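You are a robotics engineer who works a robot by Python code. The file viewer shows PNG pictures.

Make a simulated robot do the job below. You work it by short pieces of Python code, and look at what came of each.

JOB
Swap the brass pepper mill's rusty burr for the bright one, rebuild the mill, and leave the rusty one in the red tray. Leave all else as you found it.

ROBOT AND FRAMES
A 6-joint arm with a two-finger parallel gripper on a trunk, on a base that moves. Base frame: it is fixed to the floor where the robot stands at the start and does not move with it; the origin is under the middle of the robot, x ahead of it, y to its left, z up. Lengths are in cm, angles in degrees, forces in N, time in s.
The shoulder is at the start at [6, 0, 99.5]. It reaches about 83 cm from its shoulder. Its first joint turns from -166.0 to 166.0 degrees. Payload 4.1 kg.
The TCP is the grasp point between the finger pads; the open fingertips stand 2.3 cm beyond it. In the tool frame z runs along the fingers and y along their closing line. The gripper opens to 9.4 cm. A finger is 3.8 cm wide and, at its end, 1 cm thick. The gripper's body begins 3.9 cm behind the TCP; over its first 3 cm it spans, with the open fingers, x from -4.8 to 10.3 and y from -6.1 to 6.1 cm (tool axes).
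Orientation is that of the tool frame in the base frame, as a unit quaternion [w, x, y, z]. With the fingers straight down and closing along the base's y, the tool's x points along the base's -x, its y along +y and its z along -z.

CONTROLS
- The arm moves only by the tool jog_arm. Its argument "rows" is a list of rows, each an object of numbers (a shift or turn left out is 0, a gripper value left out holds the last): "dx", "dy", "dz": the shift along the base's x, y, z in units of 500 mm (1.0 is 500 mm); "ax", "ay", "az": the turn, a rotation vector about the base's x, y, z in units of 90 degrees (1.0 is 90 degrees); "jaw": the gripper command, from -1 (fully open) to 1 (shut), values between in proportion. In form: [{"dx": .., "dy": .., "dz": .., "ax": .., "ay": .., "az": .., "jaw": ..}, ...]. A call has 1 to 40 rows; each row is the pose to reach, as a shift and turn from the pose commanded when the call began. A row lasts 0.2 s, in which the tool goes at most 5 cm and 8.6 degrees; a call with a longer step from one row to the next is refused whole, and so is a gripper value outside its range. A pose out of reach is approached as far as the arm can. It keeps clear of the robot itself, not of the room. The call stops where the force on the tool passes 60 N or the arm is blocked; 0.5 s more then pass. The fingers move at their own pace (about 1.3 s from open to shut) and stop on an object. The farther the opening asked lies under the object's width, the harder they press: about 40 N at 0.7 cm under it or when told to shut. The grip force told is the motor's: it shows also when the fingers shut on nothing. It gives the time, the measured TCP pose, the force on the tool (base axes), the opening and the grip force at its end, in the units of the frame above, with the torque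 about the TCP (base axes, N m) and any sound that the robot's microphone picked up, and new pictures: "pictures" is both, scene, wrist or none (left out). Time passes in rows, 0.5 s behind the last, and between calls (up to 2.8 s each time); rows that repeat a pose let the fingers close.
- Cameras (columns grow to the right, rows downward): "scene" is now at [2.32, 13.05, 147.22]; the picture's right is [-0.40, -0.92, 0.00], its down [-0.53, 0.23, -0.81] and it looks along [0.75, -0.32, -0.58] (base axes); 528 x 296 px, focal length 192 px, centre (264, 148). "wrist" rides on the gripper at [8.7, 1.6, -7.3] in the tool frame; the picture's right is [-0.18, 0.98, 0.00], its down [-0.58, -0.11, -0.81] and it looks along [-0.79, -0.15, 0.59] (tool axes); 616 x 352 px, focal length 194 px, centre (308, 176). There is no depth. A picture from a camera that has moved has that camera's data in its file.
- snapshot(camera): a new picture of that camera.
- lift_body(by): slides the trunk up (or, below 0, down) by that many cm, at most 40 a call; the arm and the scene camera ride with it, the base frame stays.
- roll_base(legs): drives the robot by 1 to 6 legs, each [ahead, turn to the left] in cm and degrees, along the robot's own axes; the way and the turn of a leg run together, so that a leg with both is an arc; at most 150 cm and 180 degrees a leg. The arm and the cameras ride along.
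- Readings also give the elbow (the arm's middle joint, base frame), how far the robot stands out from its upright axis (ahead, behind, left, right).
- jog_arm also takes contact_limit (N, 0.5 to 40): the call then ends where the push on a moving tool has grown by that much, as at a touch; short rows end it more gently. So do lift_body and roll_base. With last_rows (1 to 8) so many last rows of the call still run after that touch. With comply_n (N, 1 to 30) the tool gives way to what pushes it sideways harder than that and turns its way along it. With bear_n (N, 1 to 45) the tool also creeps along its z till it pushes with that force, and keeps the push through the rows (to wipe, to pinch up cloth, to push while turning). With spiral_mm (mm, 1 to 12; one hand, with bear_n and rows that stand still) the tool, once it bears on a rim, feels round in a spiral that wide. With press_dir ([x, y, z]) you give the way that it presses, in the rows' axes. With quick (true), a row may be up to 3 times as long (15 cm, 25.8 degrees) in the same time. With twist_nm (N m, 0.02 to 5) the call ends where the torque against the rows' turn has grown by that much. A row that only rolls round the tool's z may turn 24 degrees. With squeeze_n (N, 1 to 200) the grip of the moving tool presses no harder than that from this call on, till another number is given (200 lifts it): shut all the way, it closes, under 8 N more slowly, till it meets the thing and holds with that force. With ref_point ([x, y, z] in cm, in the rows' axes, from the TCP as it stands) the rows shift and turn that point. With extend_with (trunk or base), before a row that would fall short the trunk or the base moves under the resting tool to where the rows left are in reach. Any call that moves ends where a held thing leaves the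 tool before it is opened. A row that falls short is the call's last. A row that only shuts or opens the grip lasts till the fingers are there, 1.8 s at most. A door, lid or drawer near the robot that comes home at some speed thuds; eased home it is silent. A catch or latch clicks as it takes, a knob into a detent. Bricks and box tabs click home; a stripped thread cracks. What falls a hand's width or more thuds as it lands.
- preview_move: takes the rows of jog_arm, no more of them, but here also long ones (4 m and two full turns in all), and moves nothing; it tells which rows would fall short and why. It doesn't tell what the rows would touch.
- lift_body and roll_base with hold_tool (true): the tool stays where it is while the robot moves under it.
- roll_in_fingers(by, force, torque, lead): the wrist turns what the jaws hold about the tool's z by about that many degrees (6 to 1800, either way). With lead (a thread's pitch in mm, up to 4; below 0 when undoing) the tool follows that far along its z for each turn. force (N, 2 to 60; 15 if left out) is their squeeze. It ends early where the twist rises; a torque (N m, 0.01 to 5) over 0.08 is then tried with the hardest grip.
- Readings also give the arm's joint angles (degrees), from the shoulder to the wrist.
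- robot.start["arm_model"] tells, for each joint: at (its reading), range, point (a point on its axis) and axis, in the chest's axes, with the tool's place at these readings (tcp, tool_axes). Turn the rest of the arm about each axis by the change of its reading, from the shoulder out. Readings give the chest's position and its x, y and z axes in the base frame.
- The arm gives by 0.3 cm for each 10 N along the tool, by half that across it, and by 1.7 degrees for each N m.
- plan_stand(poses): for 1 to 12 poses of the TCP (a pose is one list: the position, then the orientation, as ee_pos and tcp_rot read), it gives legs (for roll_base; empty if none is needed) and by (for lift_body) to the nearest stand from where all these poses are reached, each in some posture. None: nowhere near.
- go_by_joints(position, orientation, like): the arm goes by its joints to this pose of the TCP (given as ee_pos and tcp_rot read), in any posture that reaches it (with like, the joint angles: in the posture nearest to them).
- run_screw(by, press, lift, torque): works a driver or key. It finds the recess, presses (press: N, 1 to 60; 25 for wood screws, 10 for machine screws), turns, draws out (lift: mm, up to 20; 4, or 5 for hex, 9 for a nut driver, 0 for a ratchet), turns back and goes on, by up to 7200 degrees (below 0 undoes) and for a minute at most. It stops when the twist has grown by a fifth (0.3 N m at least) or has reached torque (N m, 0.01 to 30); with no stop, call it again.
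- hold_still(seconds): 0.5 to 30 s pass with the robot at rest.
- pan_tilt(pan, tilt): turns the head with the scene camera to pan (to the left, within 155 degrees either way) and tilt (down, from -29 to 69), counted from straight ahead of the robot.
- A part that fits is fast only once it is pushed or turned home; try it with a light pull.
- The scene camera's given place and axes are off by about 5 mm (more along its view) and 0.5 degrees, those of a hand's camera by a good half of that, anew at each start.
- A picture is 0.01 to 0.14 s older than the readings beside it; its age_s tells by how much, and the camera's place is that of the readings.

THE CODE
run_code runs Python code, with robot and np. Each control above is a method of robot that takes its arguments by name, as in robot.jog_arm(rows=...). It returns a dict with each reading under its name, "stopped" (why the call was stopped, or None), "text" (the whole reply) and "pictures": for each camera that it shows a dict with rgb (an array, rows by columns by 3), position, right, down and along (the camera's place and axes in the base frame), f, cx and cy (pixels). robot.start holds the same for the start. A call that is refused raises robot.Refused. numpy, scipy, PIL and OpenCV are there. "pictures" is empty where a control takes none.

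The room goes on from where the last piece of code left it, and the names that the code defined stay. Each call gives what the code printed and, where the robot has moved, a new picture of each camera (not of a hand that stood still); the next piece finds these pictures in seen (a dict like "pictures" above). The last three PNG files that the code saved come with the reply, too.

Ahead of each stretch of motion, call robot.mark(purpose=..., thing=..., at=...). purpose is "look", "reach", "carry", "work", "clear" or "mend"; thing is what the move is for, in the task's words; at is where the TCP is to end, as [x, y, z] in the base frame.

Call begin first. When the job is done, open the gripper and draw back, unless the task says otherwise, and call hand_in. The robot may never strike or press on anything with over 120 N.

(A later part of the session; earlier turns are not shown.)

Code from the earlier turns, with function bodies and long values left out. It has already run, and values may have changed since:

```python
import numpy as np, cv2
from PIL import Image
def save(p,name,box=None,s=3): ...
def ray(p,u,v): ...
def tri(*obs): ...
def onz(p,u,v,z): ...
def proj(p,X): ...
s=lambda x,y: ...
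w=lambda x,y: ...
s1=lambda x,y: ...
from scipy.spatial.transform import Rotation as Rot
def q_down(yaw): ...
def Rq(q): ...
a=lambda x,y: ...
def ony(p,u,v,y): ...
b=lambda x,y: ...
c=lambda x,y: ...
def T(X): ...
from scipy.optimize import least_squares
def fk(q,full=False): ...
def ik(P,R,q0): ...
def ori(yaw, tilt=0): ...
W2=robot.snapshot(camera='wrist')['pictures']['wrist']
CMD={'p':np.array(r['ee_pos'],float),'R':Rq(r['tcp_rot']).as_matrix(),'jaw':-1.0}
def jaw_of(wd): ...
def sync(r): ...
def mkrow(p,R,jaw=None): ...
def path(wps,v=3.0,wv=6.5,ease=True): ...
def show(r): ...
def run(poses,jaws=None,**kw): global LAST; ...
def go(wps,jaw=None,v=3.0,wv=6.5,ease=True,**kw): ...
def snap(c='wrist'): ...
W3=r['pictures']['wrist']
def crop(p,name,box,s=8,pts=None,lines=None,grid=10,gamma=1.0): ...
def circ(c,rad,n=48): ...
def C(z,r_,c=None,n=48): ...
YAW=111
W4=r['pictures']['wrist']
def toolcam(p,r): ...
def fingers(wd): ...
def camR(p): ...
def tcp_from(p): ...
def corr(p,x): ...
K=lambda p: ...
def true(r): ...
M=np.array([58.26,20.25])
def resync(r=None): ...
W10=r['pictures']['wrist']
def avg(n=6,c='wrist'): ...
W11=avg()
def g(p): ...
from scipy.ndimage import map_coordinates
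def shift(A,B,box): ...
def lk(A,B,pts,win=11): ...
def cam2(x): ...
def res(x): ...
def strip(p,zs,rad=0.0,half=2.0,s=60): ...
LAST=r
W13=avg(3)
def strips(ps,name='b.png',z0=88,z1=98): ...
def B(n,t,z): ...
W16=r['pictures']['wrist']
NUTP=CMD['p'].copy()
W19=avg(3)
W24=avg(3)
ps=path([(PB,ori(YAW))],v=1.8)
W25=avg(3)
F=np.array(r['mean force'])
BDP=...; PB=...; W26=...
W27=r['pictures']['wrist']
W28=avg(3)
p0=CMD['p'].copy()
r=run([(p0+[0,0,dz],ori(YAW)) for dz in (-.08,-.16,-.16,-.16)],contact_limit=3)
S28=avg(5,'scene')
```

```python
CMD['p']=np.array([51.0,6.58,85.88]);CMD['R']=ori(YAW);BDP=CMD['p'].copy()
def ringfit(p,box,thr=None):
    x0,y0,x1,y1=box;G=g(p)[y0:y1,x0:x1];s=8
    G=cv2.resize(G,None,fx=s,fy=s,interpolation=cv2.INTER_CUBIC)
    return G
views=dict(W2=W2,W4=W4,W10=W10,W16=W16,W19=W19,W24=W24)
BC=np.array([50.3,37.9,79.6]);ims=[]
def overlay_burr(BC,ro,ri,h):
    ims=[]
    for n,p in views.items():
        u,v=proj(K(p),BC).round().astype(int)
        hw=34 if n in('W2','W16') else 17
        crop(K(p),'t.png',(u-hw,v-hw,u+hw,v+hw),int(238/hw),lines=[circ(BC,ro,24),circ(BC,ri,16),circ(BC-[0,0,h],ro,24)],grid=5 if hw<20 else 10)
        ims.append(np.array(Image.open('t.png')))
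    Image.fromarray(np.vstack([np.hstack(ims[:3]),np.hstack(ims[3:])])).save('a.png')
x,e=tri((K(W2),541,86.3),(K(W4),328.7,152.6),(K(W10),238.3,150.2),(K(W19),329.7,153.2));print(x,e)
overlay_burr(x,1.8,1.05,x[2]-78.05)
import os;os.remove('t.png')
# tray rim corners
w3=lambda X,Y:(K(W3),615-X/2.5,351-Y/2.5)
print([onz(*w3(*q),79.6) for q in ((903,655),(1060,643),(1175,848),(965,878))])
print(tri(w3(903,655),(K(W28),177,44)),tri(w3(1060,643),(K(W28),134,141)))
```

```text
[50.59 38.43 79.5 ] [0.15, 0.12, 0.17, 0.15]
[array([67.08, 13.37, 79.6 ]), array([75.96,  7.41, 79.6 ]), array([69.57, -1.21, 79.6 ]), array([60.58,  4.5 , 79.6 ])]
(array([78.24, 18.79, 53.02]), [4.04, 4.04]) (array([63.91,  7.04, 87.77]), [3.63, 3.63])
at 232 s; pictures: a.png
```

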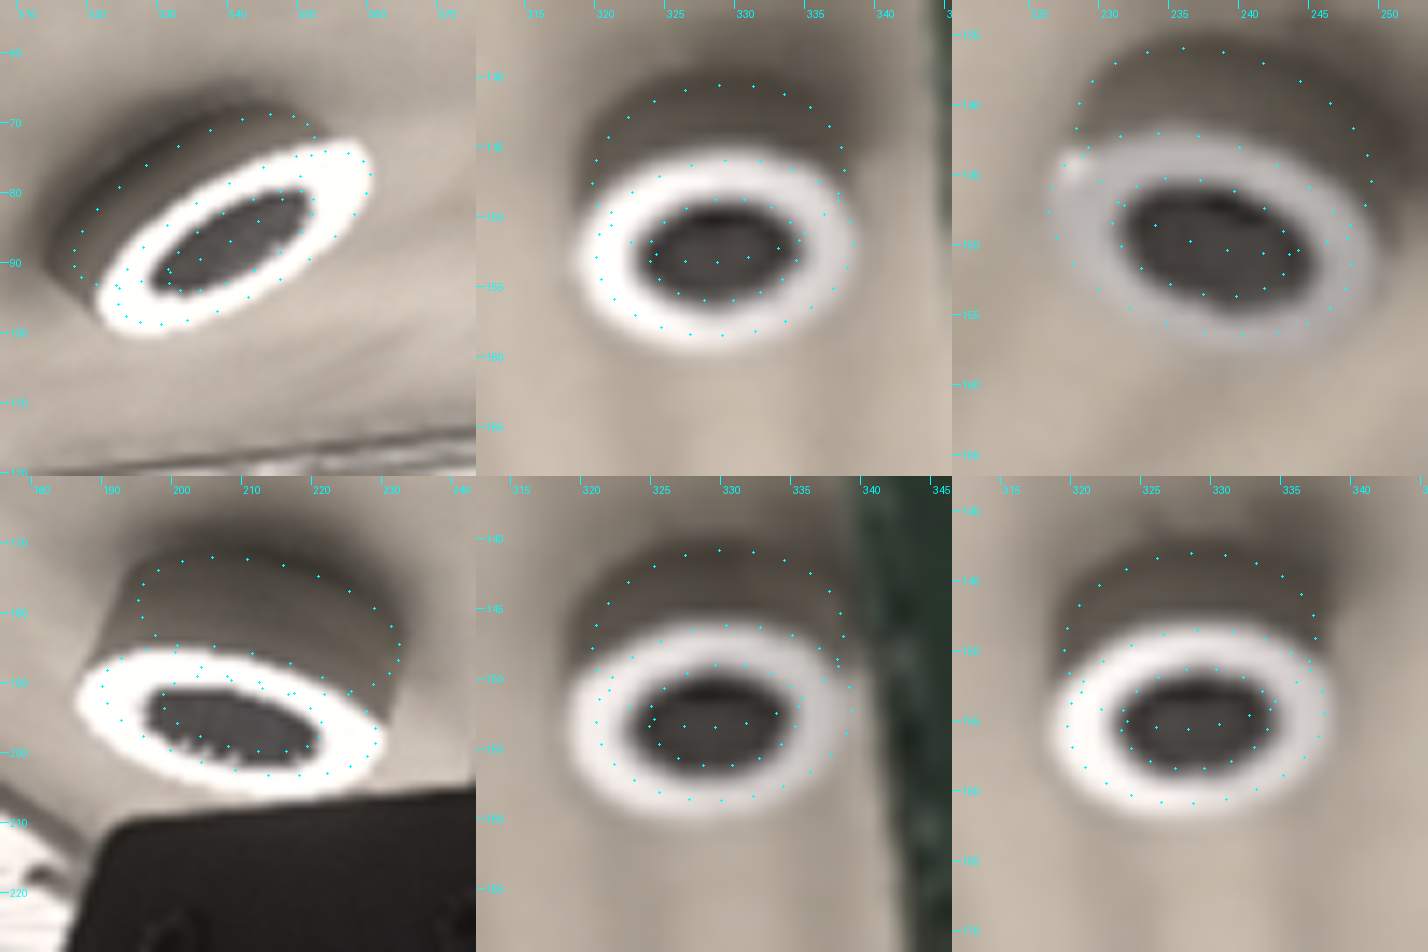

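```python
print(tri(w3(903,655),(K(W28),134,141)),tri(w3(965,878),(K(W28),177,44)))
def boxpts(x0,x1,y0,y1,z0,z1,st_=.6):
    ax=[np.linspace(a_,b_,max(2,int(np.ceil((b_-a_)/st_))+1)) for a_,b_ in((x0,x1),(y0,y1),(z0,z1))]
    return np.stack(np.meshgrid(*ax),-1).reshape(-1,3)
def hand(wd):
    P={}
    P['fing']=np.vstack([boxpts(-1.9,1.9,s_*wd/2,s_*(wd/2+1),.5,2.3) for s_ in(1,-1)]+[boxpts(-1.9,1.9,s_*wd/2,s_*(wd/2+1.5),-3.4,.5) for s_ in(1,-1)])
    P['rail']=boxpts(-2,2,-5.1,5.1,-5.4,-3.35);P['hous']=boxpts(-2.6,2.6,-5.3,5.3,-10,-5.4,1)
    P['box']=boxpts(-4.8,-2,-3,3,-9.5,-3.9,1);P['cam']=boxpts(7,11,-.4,3.6,-10,-5.8,1)
    P['wrist']=boxpts(-4,4,-4,4,-15,-10,1.3)
    return P
def dbox(P,c,half,yaw=0):
    D=(P-c)@Rot.from_euler('z',yaw,degrees=True).as_matrix();q=np.abs(D)-half
    return np.linalg.norm(np.maximum(q,0),axis=1)+np.minimum(q.max(1),0)
def dcyl(P,c,r_,z0,z1):
    a_=np.linalg.norm(P[:,:2]-c[:2],axis=1)-r_;b_=np.maximum(z0-P[:,2],P[:,2]-z1)
    return np.hypot(np.maximum(a_,0),np.maximum(b_,0))+np.minimum(np.maximum(a_,b_),0)
OB=dict(shaft=lambda P:dcyl(P,M,.48,83,94),base=lambda P:dbox(P,np.array([*M,80.6]),np.array([4.85,4.85,2.6]),21.9),
 body=lambda P:dcyl(P,BDP,2.8,78,86),crank=lambda P:dbox(P,B(49.5,.8,79.7),np.array([1.1,4,1.7]),21),nut=lambda P:dcyl(P,NUTP,1.3,78,79.7),
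 butter=lambda P:dbox(P,B(73.5,8.7,81.3),np.array([4.5,7,3.3]),18),bench=lambda P:P[:,2]-78.05,press=lambda P:dbox(P,B(52,-40,85),np.array([9,11.5,7.5]),21))
CH=np.array(LAST['chest position']);CA=np.array(LAST['chest axes']).T
def check(poses,wd,skip=()):
    H=hand(wd);best={};q=np.array(LAST['joint angles']);qs=[]
    for i,(p,R) in enumerate(poses):
        q,e=ik(CA.T@(p-CH),CA.T@R,q);qs.append(q)
        if e>.1: print('reach',i,e)
        pts=fk(q,True)[2];wc=CH+CA@pts[5];el=CH+CA@pts[3]
        parts={k:v@R.T+p for k,v in H.items()}
        for o,f in OB.items():
            if o in skip: continue
            ds={k:f(v).min() for k,v in parts.items()};ds['j6']=f(wc[None]).min()-6.4;ds['fore']=f(np.linspace(wc,el,10)).min()-5.5
            k=min(ds,key=ds.get)
            if o not in best or ds[k]<best[o][0]: best[o]=(round(float(ds[k]),2),k,i)
    print(len(poses),best,'q',qs[-1].round(0),'maxstep',np.abs(np.diff(qs,axis=0)).max(0).round(0) if len(qs)>1 else '')
YB=160;TH=47;RB=ori(YB,TH)
CORN=np.array([-1.9,0,2.3])
def tcp_for(xy,zc,R=None,de=0.0):
    """TCP that puts the pads' lowest corner at height zc beside the axis xy"""
    R=RB if R is None else R;e=R[:,2].copy();e[2]=0;e/=np.linalg.norm(e)
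    return np.array([xy[0],xy[1],zc])-de*e-R@CORN
M=np.array([58.27,20.22])
G1=tcp_for(M,84.35);PRE=G1-7.5*RB[:,2];print(G1,PRE)
ps1=path([(BDP+[0,0,3.8],ori(YAW)),(BDP+[-.8,5,7],ori(YAW+16,14)),(PRE,RB)],v=2.5)
check(ps1,6.8)
check([(G1-d*RB[:,2],RB) for d in (7.5,5,3,1.5,0)],5.5)
TRC=np.array([68.3,6.0]);check([(tcp_for(TRC,79.0)+[0,0,d],RB) for d in (15,10,5,0)],5.5)
check([(tcp_for([50.55,38.5],78.8)+[0,0,d],RB) for d in (15,10,5,0)],5.5)
```

```text
(array([66.42, 13.18, 80.48]), [0.14, 0.14]) (array([60.57,  4.54, 79.04]), [0.21, 0.21])
[57.90698111 20.35212807 87.30816826] [52.75262354 22.2281608  92.42315596]
14 {'shaft': (1.92, 'fing', 9), 'base': (4.46, 'fing', 0), 'body': (0.61, 'fing', 0), 'crank': (7.93, 'fing', 0), 'nut': (12.73, 'box', 13), 'butter': (9.67, 'fing', 13), 'bench': (6.8, 'fing', 0), 'press': (5.52, 'cam', 0)} q [-19.  14.   0. 128. -78.  41. -55.] maxstep [5. 3. 0. 1. 8. 4. 6.]
5 {'shaft': (1.02, 'rail', 4), 'base': (1.15, 'fing', 4), 'body': (7.9, 'rail', 4), 'crank': (6.55, 'box', 4), 'nut': (11.81, 'box', 2), 'butter': (4.15, 'fing', 4), 'bench': (6.3, 'fing', 4), 'press': (22.1, 'fing', 4)} q [-12.  26.   0. 122. -91.  36. -46.] maxstep [3. 4. 0. 2. 4. 2. 3.]
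4 {'shaft': (3.1, 'j6', 3), 'base': (3.26, 'box', 3), 'body': (2.25, 'wrist', 3), 'crank': (8.87, 'j6', 3), 'nut': (19.38, 'j6', 3), 'butter': (12.44, 'hous', 3), 'bench': (0.95, 'fing', 3), 'press': (6.55, 'fing', 3)} q [  13.   39.    0.  112. -122.   25.  -35.] maxstep [ 0.  7.  0.  2. 19.  3. 20.]
4 {'shaft': (14.77, 'cam', 3), 'base': (10.47, 'fing', 3), 'body': (24.7, 'fing', 3), 'crank': (12.47, 'rail', 3), 'nut': (6.07, 'rail', 3), 'butter': (5.13, 'fing', 3), 'bench': (0.75, 'fing', 3), 'press': (41.88, 'cam', 3)} q [-37.  43.   0. 103. -70.  50. -46.] maxstep [0. 7. 0. 2. 4. 4. 7.]
at 232 s; pictures: none, as the robot has not moved
```

```python
robot.mark(purpose="clear",thing="brass body of the pepper mill",at=list((BDP+[0,0,4]).round(1)))
r=run([(BDP,ori(YAW))],jaw_of(7.0));W29=avg(3)
robot.mark(purpose="reach",thing="rusty burr",at=list(G1.round(1)))
ps1=path([(BDP+[0,0,3.8],ori(YAW)),(BDP+[-.8,5,7],ori(YAW+16,14)),(PRE,RB)],v=2.5)
r=run(ps1,[None]*6+[jaw_of(5.6)]*(len(ps1)-6),pictures='both')
W30=avg(3);print(true(r))
L=[C(85.1,1.92),C(85.1,1.15,n=24),C(83.5,3.45),C(93.9,.25,n=10)]
c30=crop(K(W30),'a.png',(250,30,370,150),10,lines=L,gamma=.7)
crop(K(W29),'b.png',(215,10,405,215),6,gamma=.7)
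```

```text
t 232.5 pos [51.13, 6.64, 85.95] cmd [51.    6.58 85.88] roterr [-0.25  0.04  0.35] F [-0.3, -0.6, 0.6] T [0.01, -0.02, 0.01] w 6.96 gf 0.0 q [17.5, 18.6, 0.0, 123.5, -0.3, 37.8, -106.9] stop None
    ['mean force: [-0.11, -0.05, -0.76]', "joints allow a turn about the tool's z of: [280.0, -60.0]"]
t 235.8 pos [52.67, 22.15, 92.55] cmd [52.75 22.23 92.42] roterr [-0.16 -0.12  0.1 ] F [0.6, -0.5, 0.3] T [0.03, 0.01, 0.0] w 5.56 gf 0.0 q [-19.3, 14.2, 0.0, 127.9, -78.2, 40.9, -55.0] stop None
    ["joints allow a turn about the tool's z of: [220.0, -110.0]"]
[52.61 22.19 92.52]
at 236 s; pictures: scene, wrist, a.png, b.png
```

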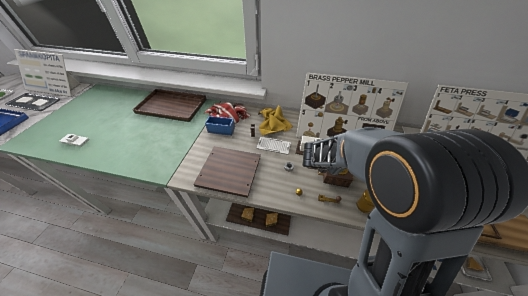

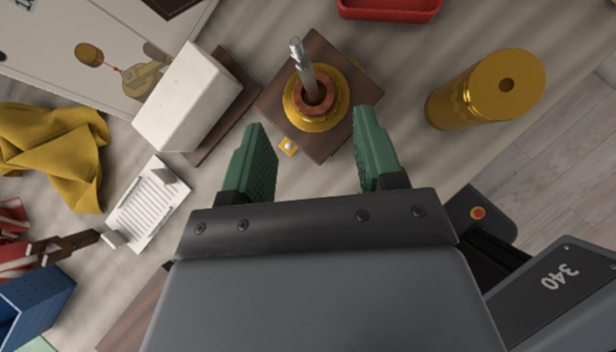

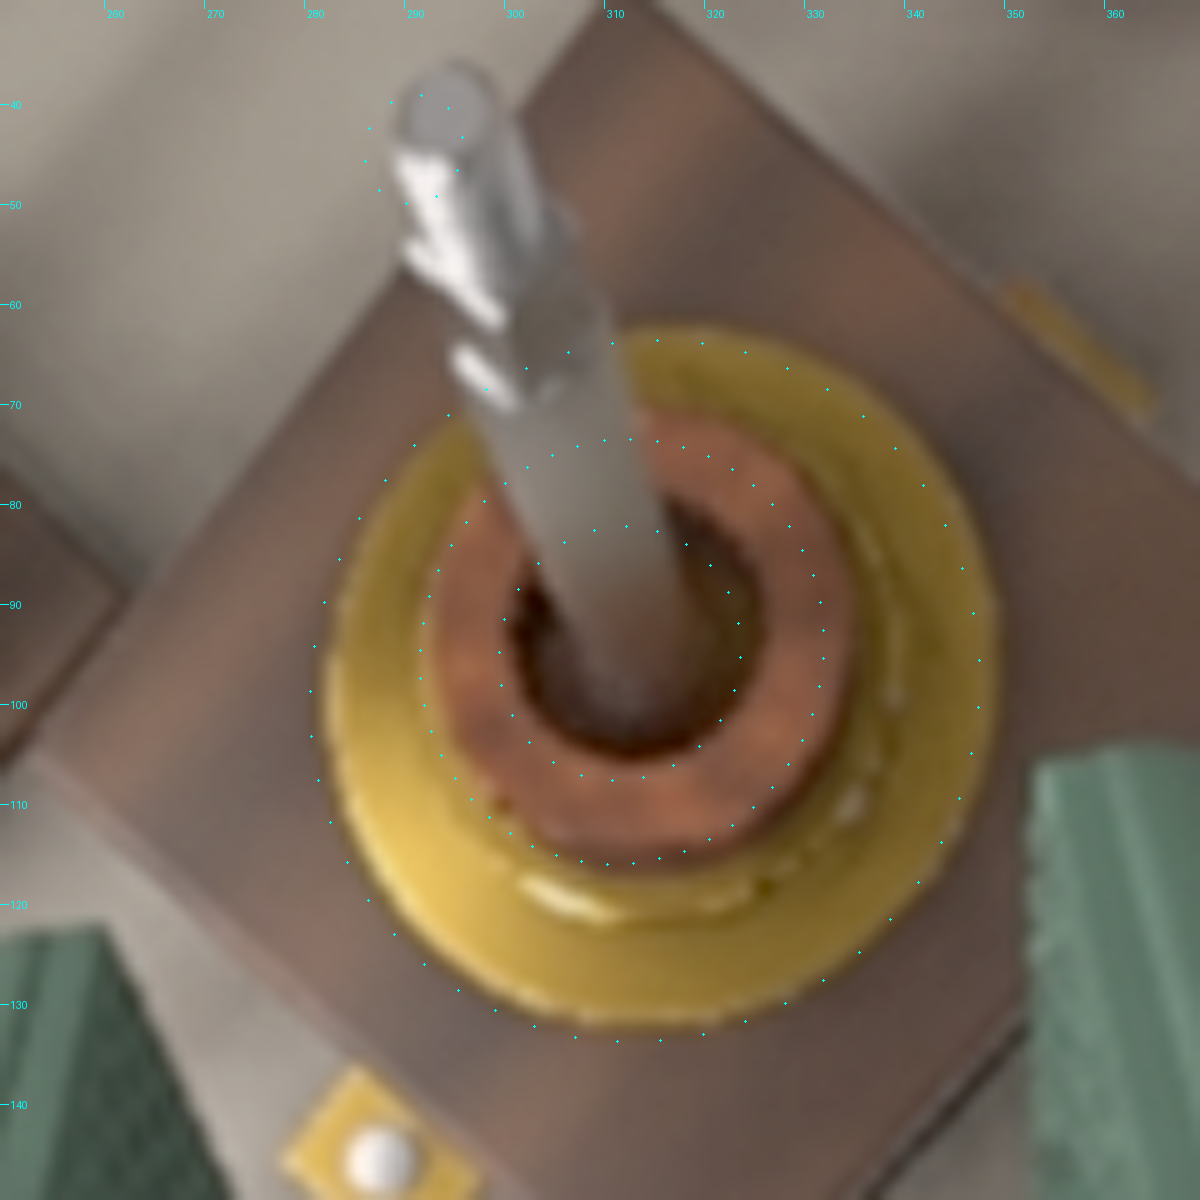

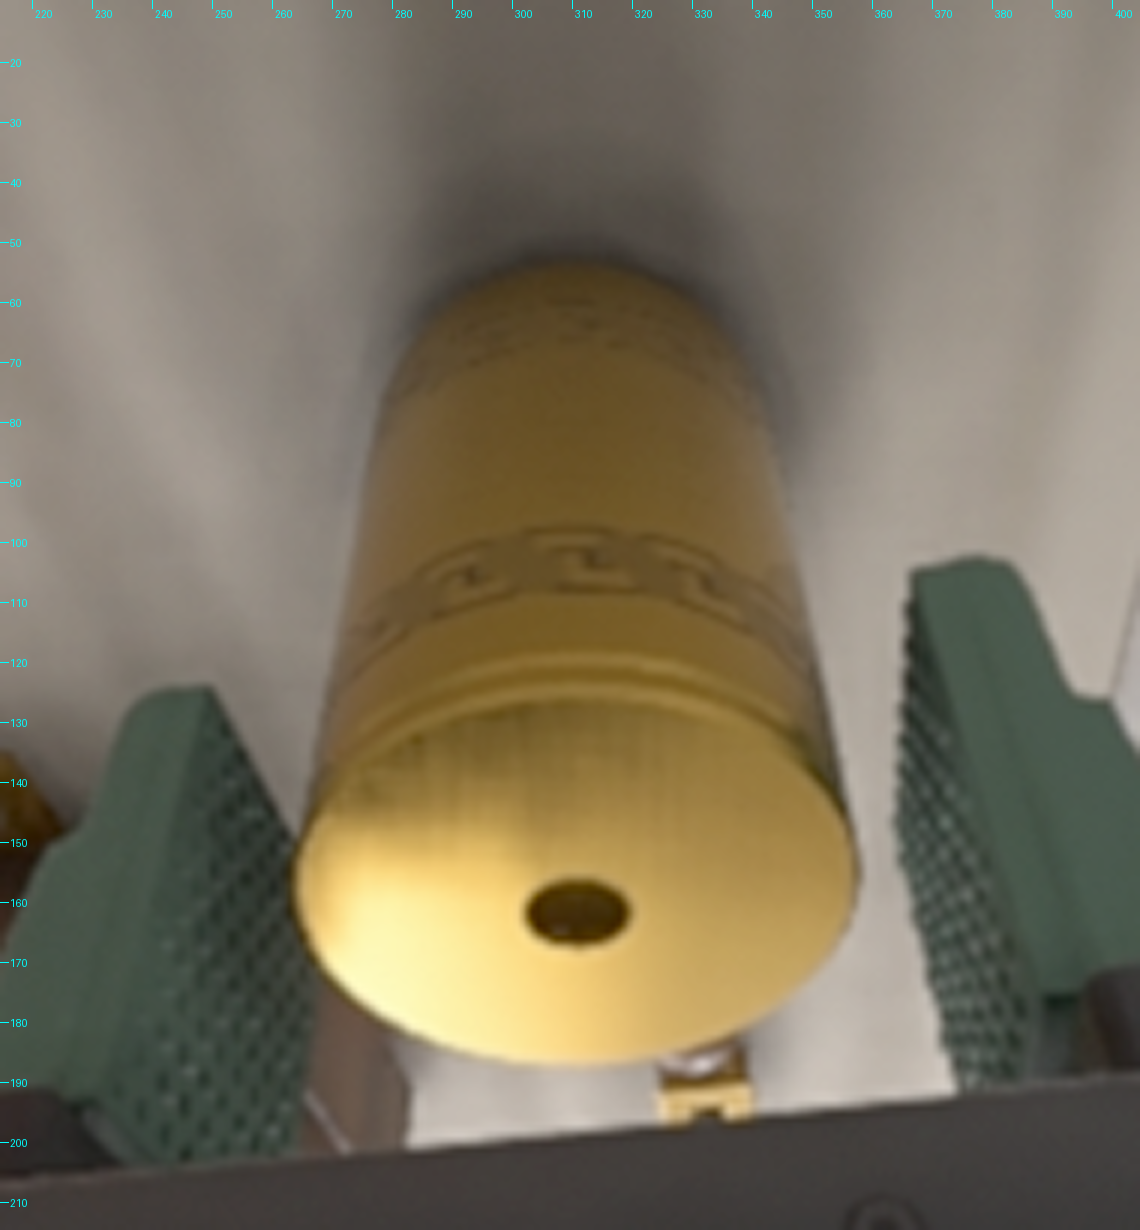

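```python
def shifted(p,d):
    o=dict(p);o['position']=np.array(p['position'])+d;return o
# register each picture on the brass plate's rim, then read the collar
def edge_pts(p,c,rad,angs,dr=.45):
    G=cv2.GaussianBlur(p['rgb'].astype(np.float32),(0,0),.5);Y=G[...,0]+G[...,1]-2*G[...,2];out=[]
    for a_ in np.radians(angs):
        rs=np.linspace(rad-dr,rad+dr,61);uv=np.array([proj(p,np.array(c)+r_*np.array([np.cos(a_),np.sin(a_),0])) for r_ in rs])
        pr=map_coordinates(Y,[uv[:,1],uv[:,0]],order=3);i=np.argmin(np.gradient(pr)[3:-3])+3;out.append(uv[i])
    return np.array(out)
def fitcirc(p,uv,z):
    P=np.array([onz(p,u,v,z)[:2] for u,v in uv])
    o=least_squares(lambda x:np.linalg.norm(P-x[:2],axis=1)-x[2],[*M,3.4],loss='soft_l1',f_scale=.03);return o.x
for n,p,angs in(('W30',W30,np.r_[30:335:8]),('W26',W26,np.r_[-160:20:6]),('W25',W25,np.r_[-160:20:6]),('W24',W24,np.r_[-160:20:6]),('W13',W13,np.r_[100:280:6]),('W11',W11,np.r_[-110:70:6]),('W3',W3,np.r_[150:330:6])):
    uv=edge_pts(K(p),[*M,83.45],3.45,angs);print(n,[fitcirc(K(p),uv,z).round(2) for z in (83.3,83.6)])
uv=edge_pts(K(W30),[*M,83.45],3.45,np.r_[30:335:8]);x=fitcirc(K(W30),uv,83.45);A30=shifted(K(W30),np.r_[M-x[:2],0])
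uv=edge_pts(K(W26),[*M,83.45],3.45,np.r_[-160:20:6]);x=fitcirc(K(W26),uv,83.45);A26=shifted(K(W26),np.r_[M-x[:2],0])
L=[C(85.1,1.95),C(85.1,1.2,n=24),C(83.45,3.45),C(84.0,2.35),C(93.9,.25,n=10)]
crop(A30,'a.png',(270,30,360,140),12,lines=L,gamma=.7)
crop(A26,'b.png',(265,25,355,90),12,lines=[C(83.45,3.45),C(83.5,2.35),C(84.0,2.35)],gamma=.6)
crop(K(W27),'c.png',(190,175,235,215),20,lines=[C(83.45,3.45),C(83.5,2.35),C(84.0,2.35)],gamma=1.3,grid=5)
```

```text
W30 [array([58.37, 20.01,  3.46]), array([58.28, 20.01,  3.41])]
W26 [array([58.25, 20.39,  3.47]), array([58.28, 20.24,  3.41])]
W25 [array([58.21, 20.26,  3.48]), array([58.24, 20.1 ,  3.41])]
W24 [array([58.2 , 20.34,  3.45]), array([58.23, 20.22,  3.41])]
W13 [array([58.73, 20.24,  3.5 ]), array([58.59, 20.24,  3.46])]
W11 [array([57.99, 20.19,  3.51]), array([58.11, 20.12,  3.46])]
W3 [array([58.43, 20.36,  3.46]), array([58.33, 20.19,  3.42])]
at 236 s; pictures: a.png, b.png, c.png
```

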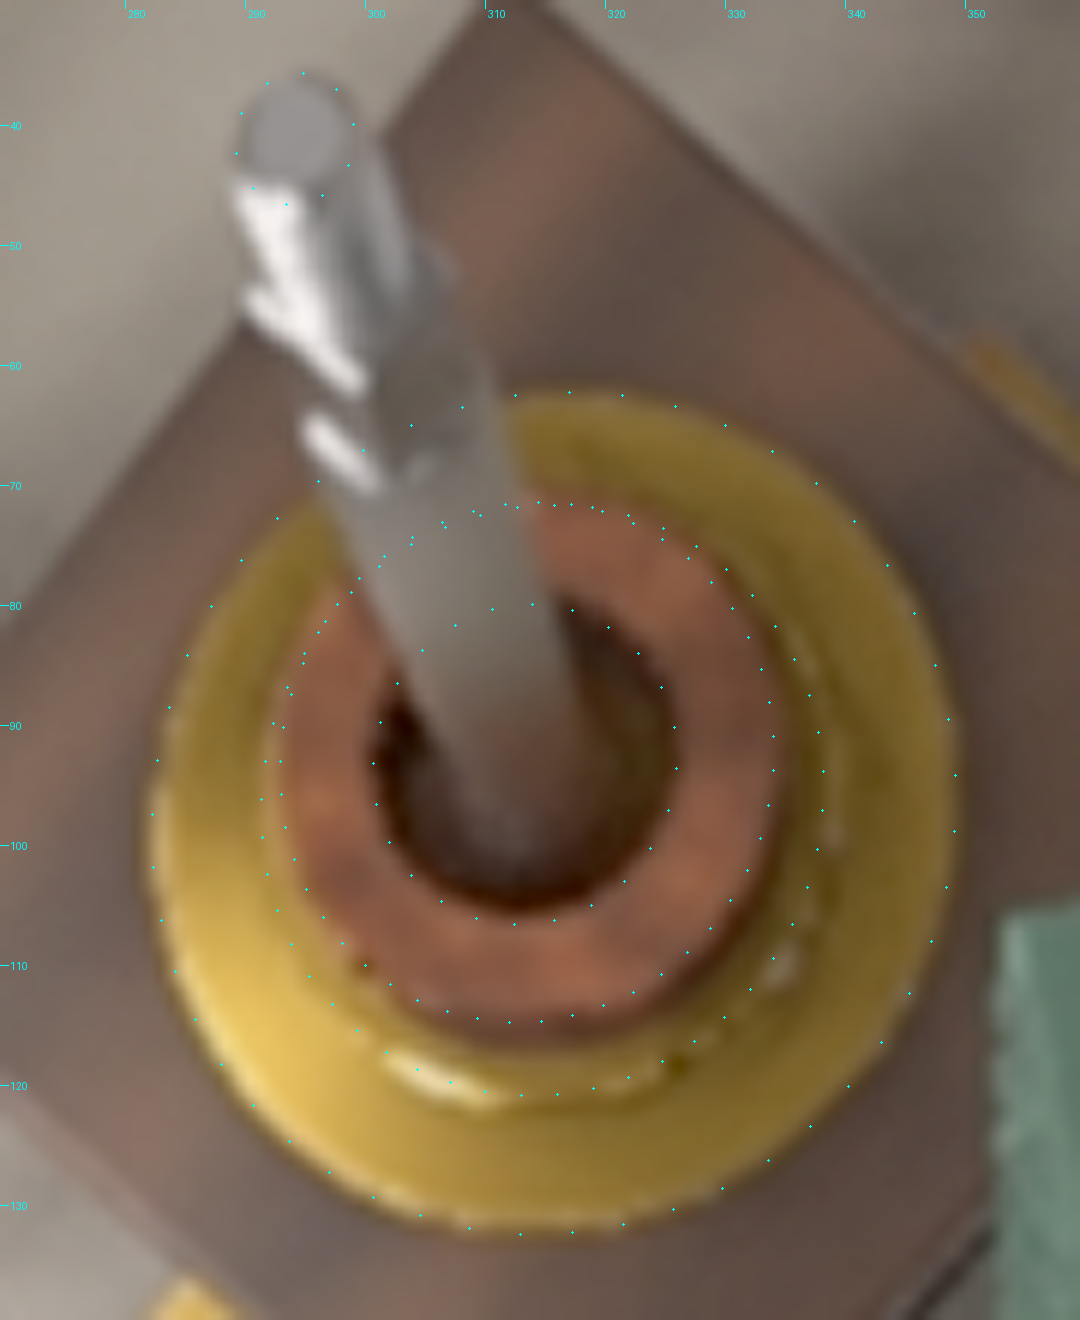

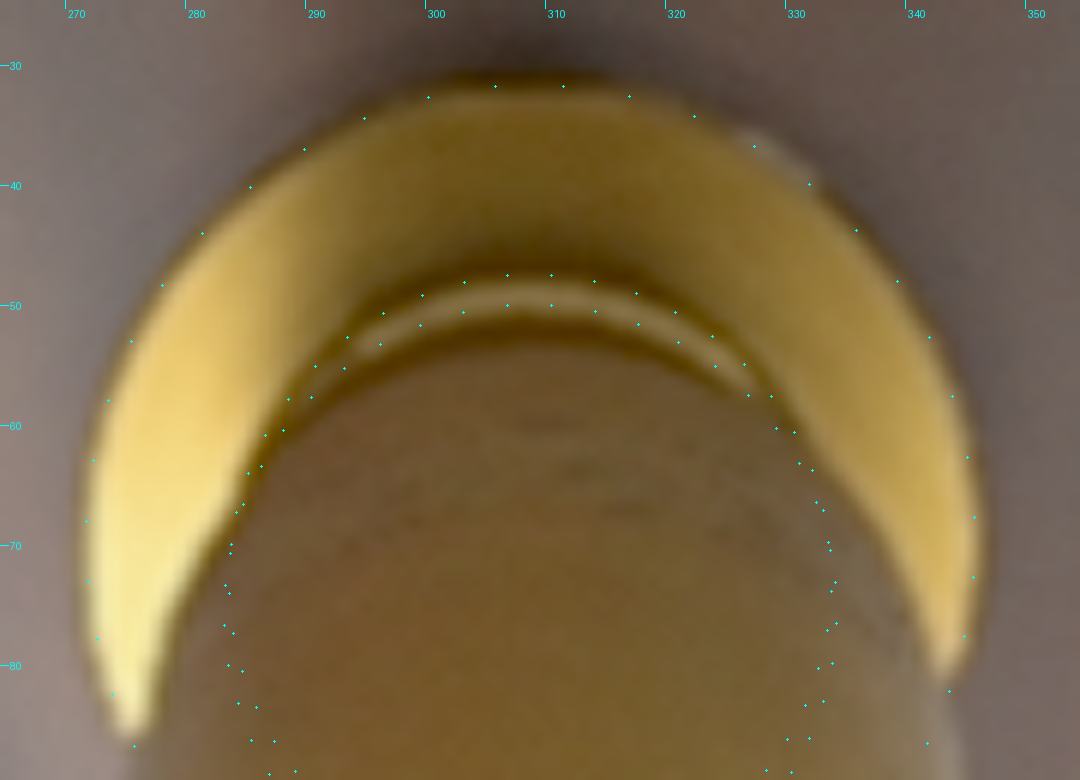

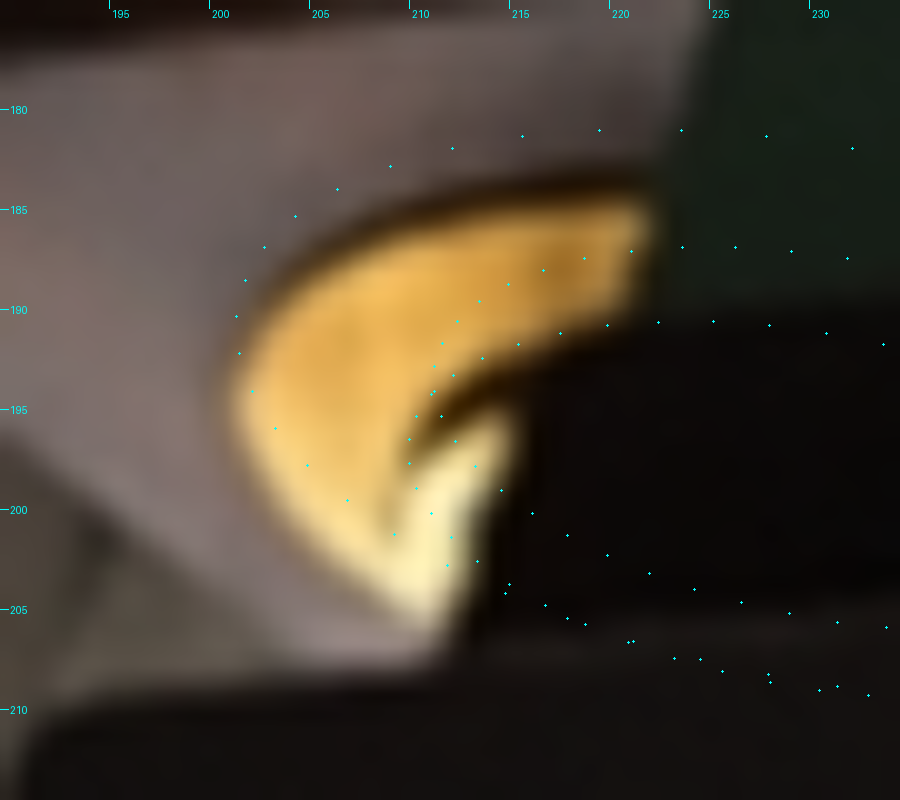

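```python
M=np.array([58.26,20.12])
G1=tcp_for(M,84.42)
r=go([(G1-2*RB[:,2],RB),(G1,RB)],jaw=jaw_of(5.0),v=1.2,contact_limit=6,pictures='both')
W31=avg(3);print(true(r))
def corner_marks(p,R,wd): return [p+R@np.array([-1.9,s_*wd/2,2.3]) for s_ in(1,-1)]
c31=crop(K(W31),'a.png',(225,80,385,205),8,lines=[C(85.3,1.95),C(83.75,3.41),C(93.9,.25,n=10)],pts=corner_marks(true(r),RB,5.0),gamma=.7)
```

```text
t 239.2 pos [57.84, 20.04, 87.46] cmd [57.9  20.25 87.38] roterr [-0.16 -0.12  0.1 ] F [0.2, -0.1, -0.4] T [-0.03, -0.01, 0.02] w 4.96 gf 0.1 q [-11.7, 25.4, 0.0, 122.5, -91.2, 36.0, -46.3] stop None
    ["joints allow a turn about the tool's z of: [220.0, -120.0]"]
[57.93 20.17 87.59]
at 239 s; pictures: scene, wrist, a.png
```

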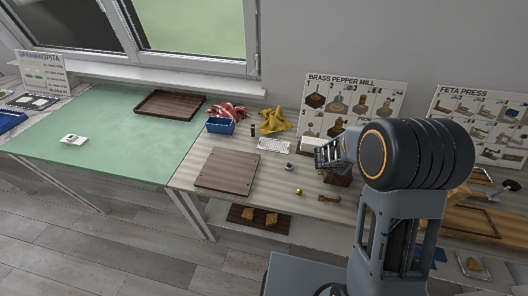

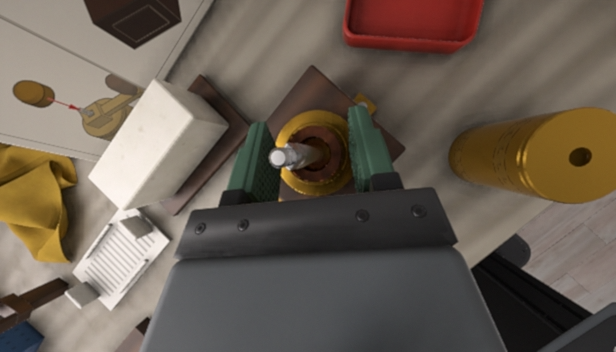

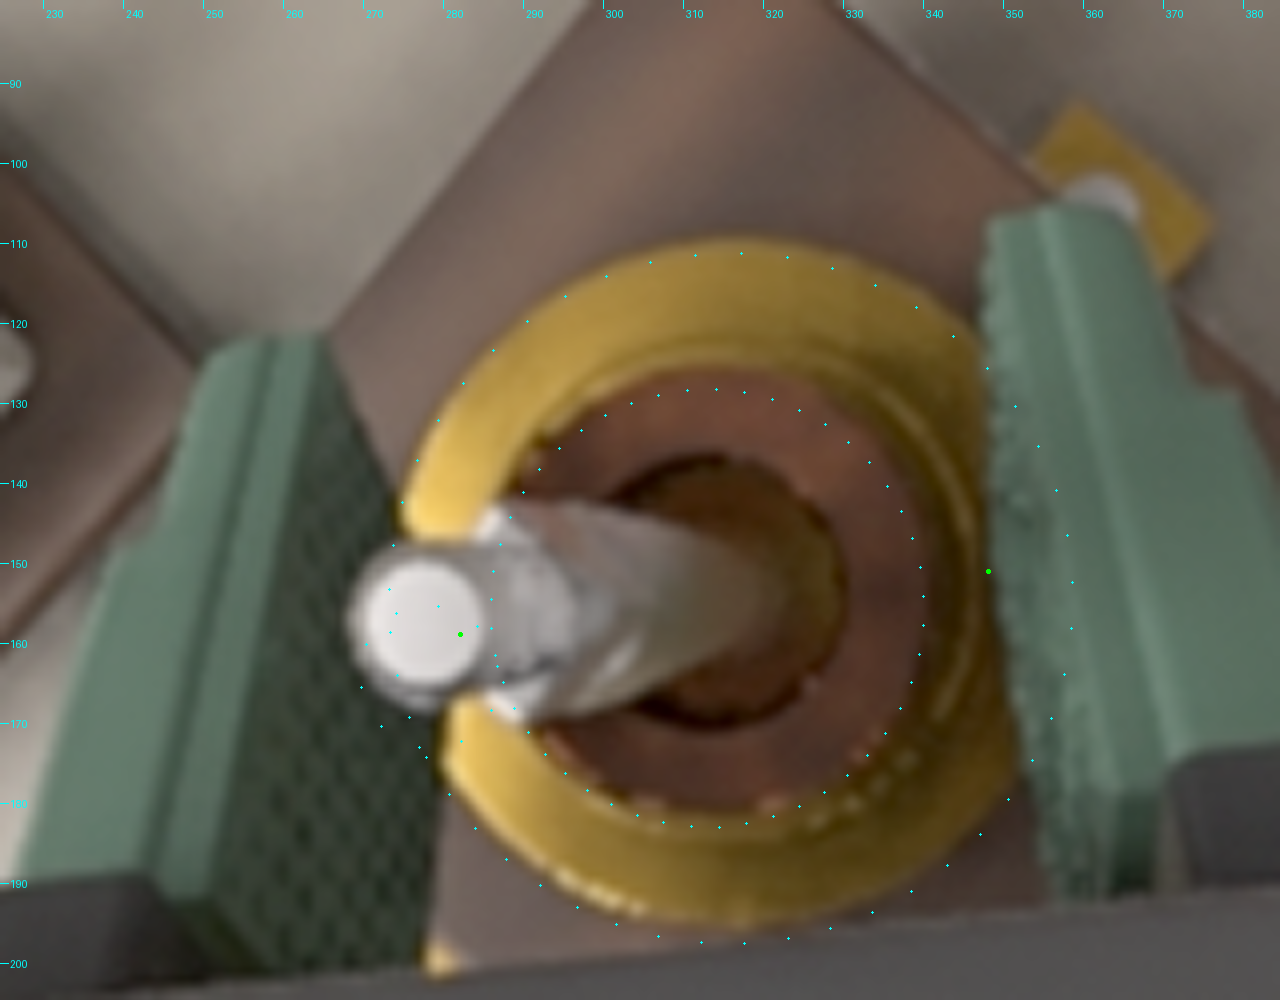

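```python
E=RB[:,2].copy();E[2]=0;E/=np.linalg.norm(E)
G1=G1+0.06*E+[0,0,-0.1]
r=run([(G1,RB)]*5,[None,1.0,1.0,1.0,1.0],squeeze_n=30,pictures='wrist')
W32=avg(3);print(true(r))
crop(K(W32),'b.png',(235,90,385,205),8,gamma=.7)
if 3.6<r['grip_width']<4.1:
    TRP=tcp_for(TRC,79.0)
    robot.mark(purpose="carry",thing="rusty burr",at=list(TRP.round(1)))
    r=run([(G1+[0,0,dz],RB) for dz in (.25,.55,.9,1.3,1.8,2.3)],contact_limit=15,pictures='wrist')
    W33=avg(3);print(true(r))
    crop(K(W33),'a.png',(235,90,385,205),8,gamma=.7)
```

```text
t 240.9 pos [57.89, 20.1, 87.45] cmd [57.95 20.23 87.28] roterr [-0.12 -0.23  0.26] F [0.3, 0.0, 1.2] T [-0.04, 0.04, 0.0] w 3.87 gf 27.1 q [-11.6, 25.6, 0.0, 122.5, -91.5, 36.0, -46.1] stop None
    ['mean force: [0.24, 0.05, 0.25]', "joints allow a turn about the tool's z of: [220.0, -120.0]"]
[57.84 20.03 87.42]
t 242.6 pos [58.04, 20.08, 89.62] cmd [57.95 20.23 89.58] roterr [-0.16 -0.12  0.1 ] F [0.4, 0.3, -1.6] T [-0.01, 0.01, 0.01] w 3.87 gf 27.4 q [-11.7, 22.4, 0.0, 122.2, -86.7, 36.0, -52.1] stop None
    ["joints allow a turn about the tool's z of: [220.0, -120.0]"]
[57.93 20.35 89.65]
at 243 s; pictures: scene, wrist, b.png, a.png
```

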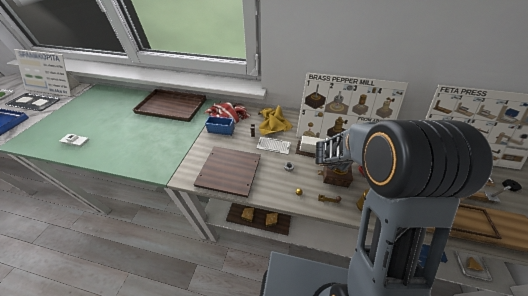

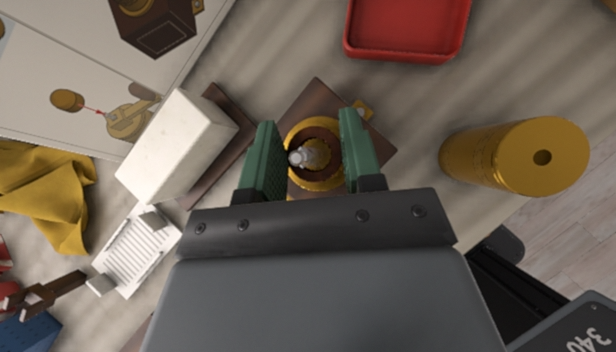

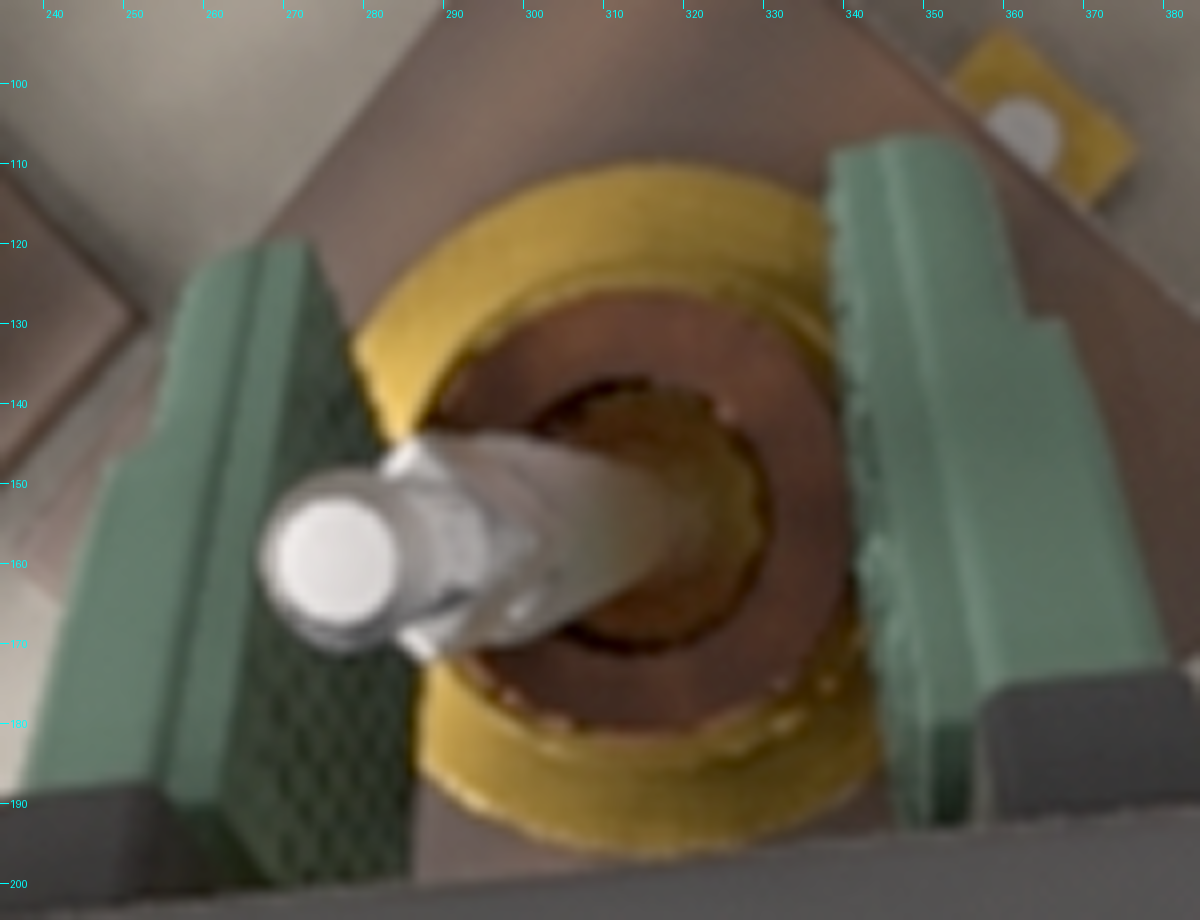

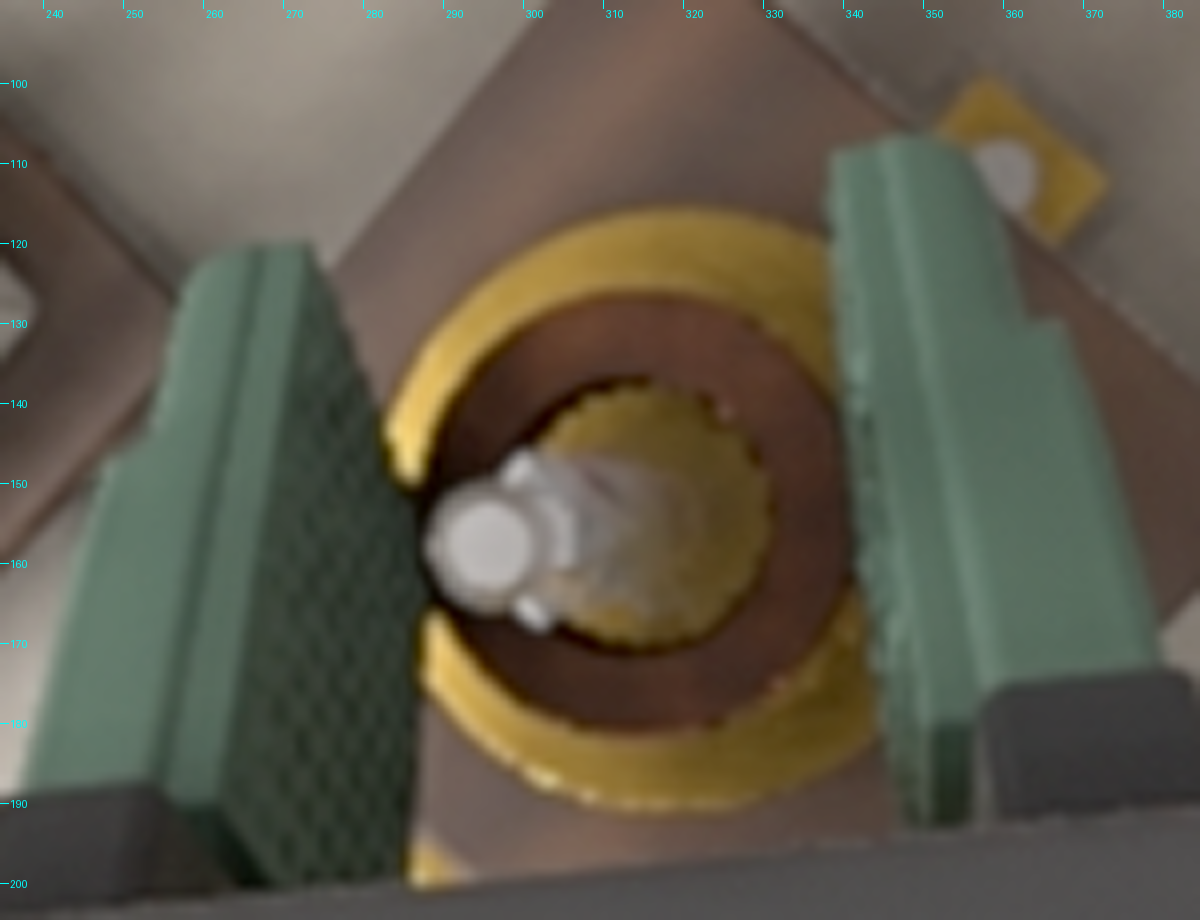

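```python
TRC=np.array([68.1,5.9]);TRP=tcp_for(TRC,79.0)
ps=path([(G1+[0,0,8],RB),(G1+[0,0,11.6],RB),(G1+[4.2,-6.2,11.8],RB),(TRP+[-.5,.8,12],RB),(TRP+[0,0,5],RB),(TRP+[0,0,1.4],RB)],v=2.6)
check(ps[4:],3.9)
```

```text
13 {'shaft': (2.34, 'fing', 0), 'base': (4.02, 'box', 12), 'body': (3.12, 'wrist', 12), 'crank': (9.99, 'j6', 12), 'nut': (20.16, 'j6', 12), 'butter': (12.63, 'fing', 0), 'bench': (2.35, 'fing', 12), 'press': (6.86, 'rail', 10)} q [  13.   36.    0.  113. -119.   24.  -38.] maxstep [ 5.  4.  0.  1. 10.  3. 10.]
at 243 s; pictures: none, as the robot has not moved
```

```python
r=run(ps,pictures='wrist');W34=r['pictures']['wrist']
if not r['stopped']:
    r=run([(TRP+[0,0,dz],RB) for dz in (1.05,.8,.6,.4,.2,0,-.2,-.4,-.6)],contact_limit=2.5,pictures='both')
    W35=avg(3);print(true(r))
    crop(K(W35),'a.png',(195,50,425,215),6,gamma=.7)
```

```text
t 246.3 pos [67.71, 6.11, 83.39] cmd [67.74  6.03 83.36] roterr [-0.16 -0.12  0.1 ] F [0.0, -0.5, -1.3] T [-0.03, 0.01, -0.04] w 3.87 gf 27.4 q [12.6, 36.4, 0.0, 112.8, -120.2, 24.2, -37.1] stop None
    ["joints allow a turn about the tool's z of: [210.0, -130.0]"]
t 248.5 pos [67.78, 5.96, 82.05] cmd [67.78  5.96 82.05] roterr [0. 0. 0.] F [0.4, -0.7, -0.2] T [-0.03, -0.03, 0.0] w 3.87 gf 27.3 q [12.7, 38.5, 0.0, 112.4, -123.4, 25.0, -33.6] stop stopped in row 8: the force on the tool changed by as much as was asked; the commanded pose now lies on the row's line, as far along as the tool got
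    ["joints allow a turn about the tool's z of: [200.0, -140.0]", "stopped in row 8: the force on the tool changed by as much as was asked; the commanded pose now lies on the row's line, as far along as the tool got"]
[67.73  6.01 82.14]
at 248 s; pictures: scene, wrist, a.png
```

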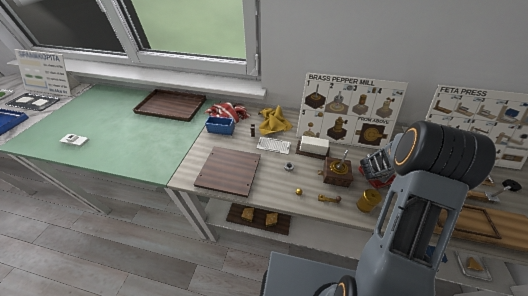

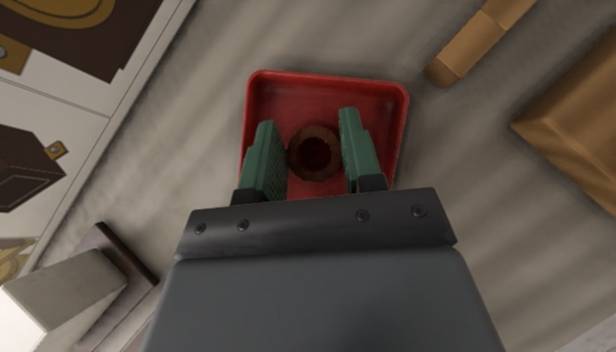

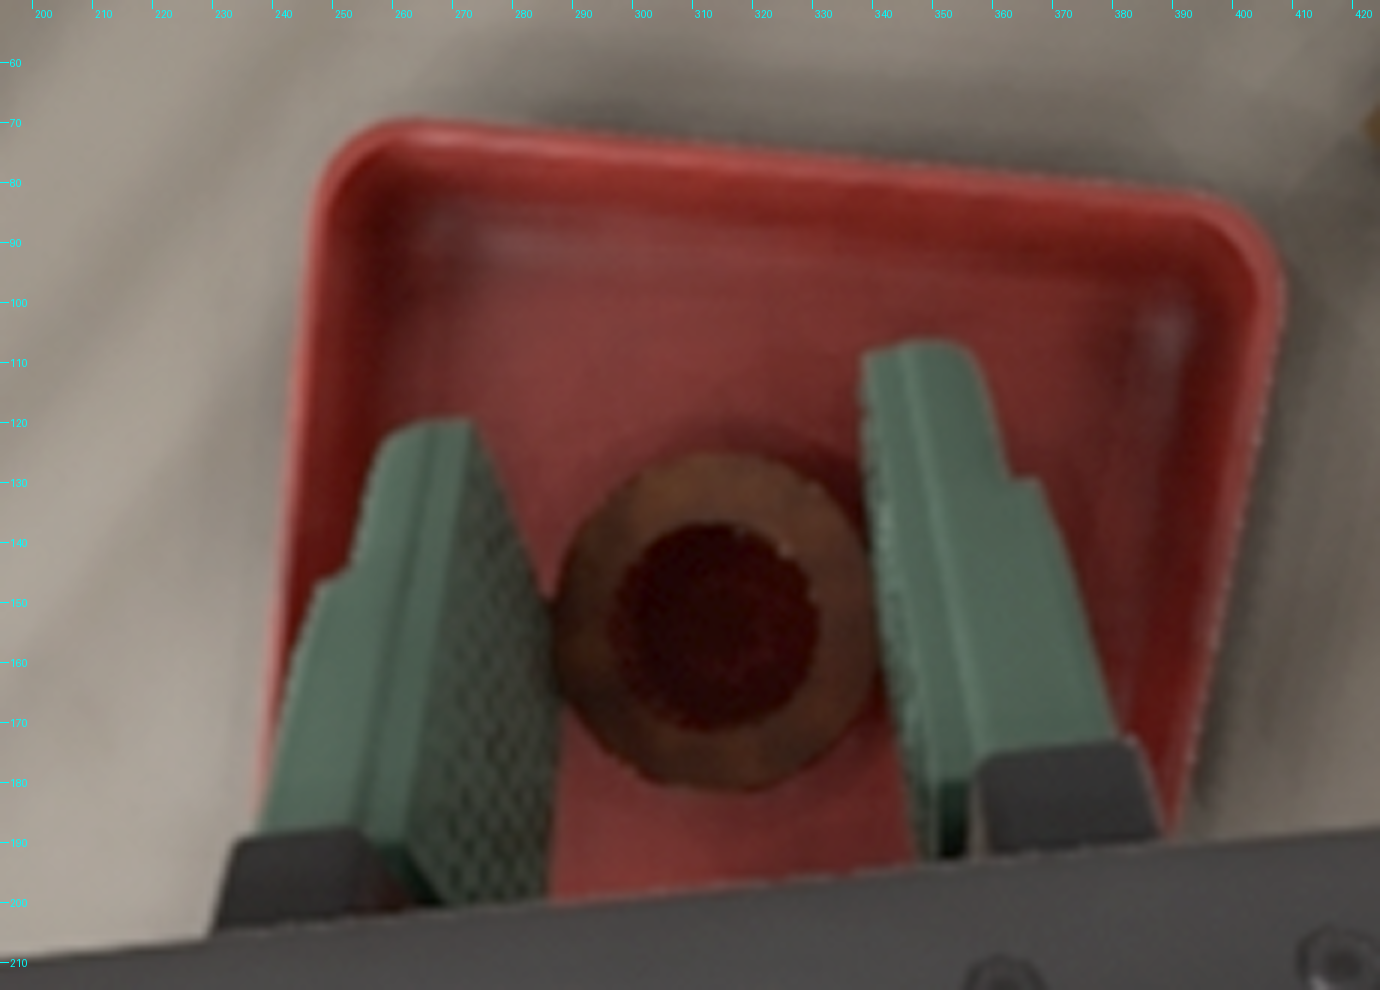

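```python
CMD['p']=np.array([TRP[0],TRP[1],82.0]);CMD['R']=RB;TRP=CMD['p'].copy()
BC=np.array([50.55,38.45]);G2=tcp_for(BC,78.7,de=0.05)
ps=path([(TRP+[0,0,5],RB),(TRP+[-.8,1.5,14.5],RB),([60,17,100],RB),([54,30,98],RB),(G2+[0,0,9],RB),(G2+[0,0,3],RB)],v=3.2)
check(ps,5.3)
robot.mark(purpose="clear",thing="rusty burr",at=list((TRP+[0,0,5]).round(1)))
r=run([(TRP,RB)],jaw_of(5.2));W36=avg(2)
crop(K(W36),'b.png',(195,50,425,215),5,gamma=.7)
```

```text
21 {'shaft': (3.01, 'fing', 10), 'base': (4.03, 'box', 0), 'body': (3.13, 'wrist', 0), 'crank': (10.01, 'j6', 0), 'nut': (7.56, 'fing', 20), 'butter': (5.17, 'fing', 20), 'bench': (2.37, 'fing', 0), 'press': (6.52, 'fing', 0)} q [-37.  39.   0. 104. -67.  51. -50.] maxstep [ 5.  5.  0.  3. 13.  4. 14.]
t 249.2 pos [67.78, 5.96, 82.04] cmd [67.74  6.03 82.  ] roterr [-0.18 -0.22  0.11] F [-0.2, 0.3, 0.0] T [0.03, -0.02, -0.01] w 5.26 gf 0.0 q [12.7, 38.5, 0.0, 112.4, -123.4, 25.0, -33.6] stop None
    ['mean force: [-0.31, 0.01, -0.13]', "joints allow a turn about the tool's z of: [200.0, -140.0]"]
at 249 s; pictures: scene, wrist, b.png
```

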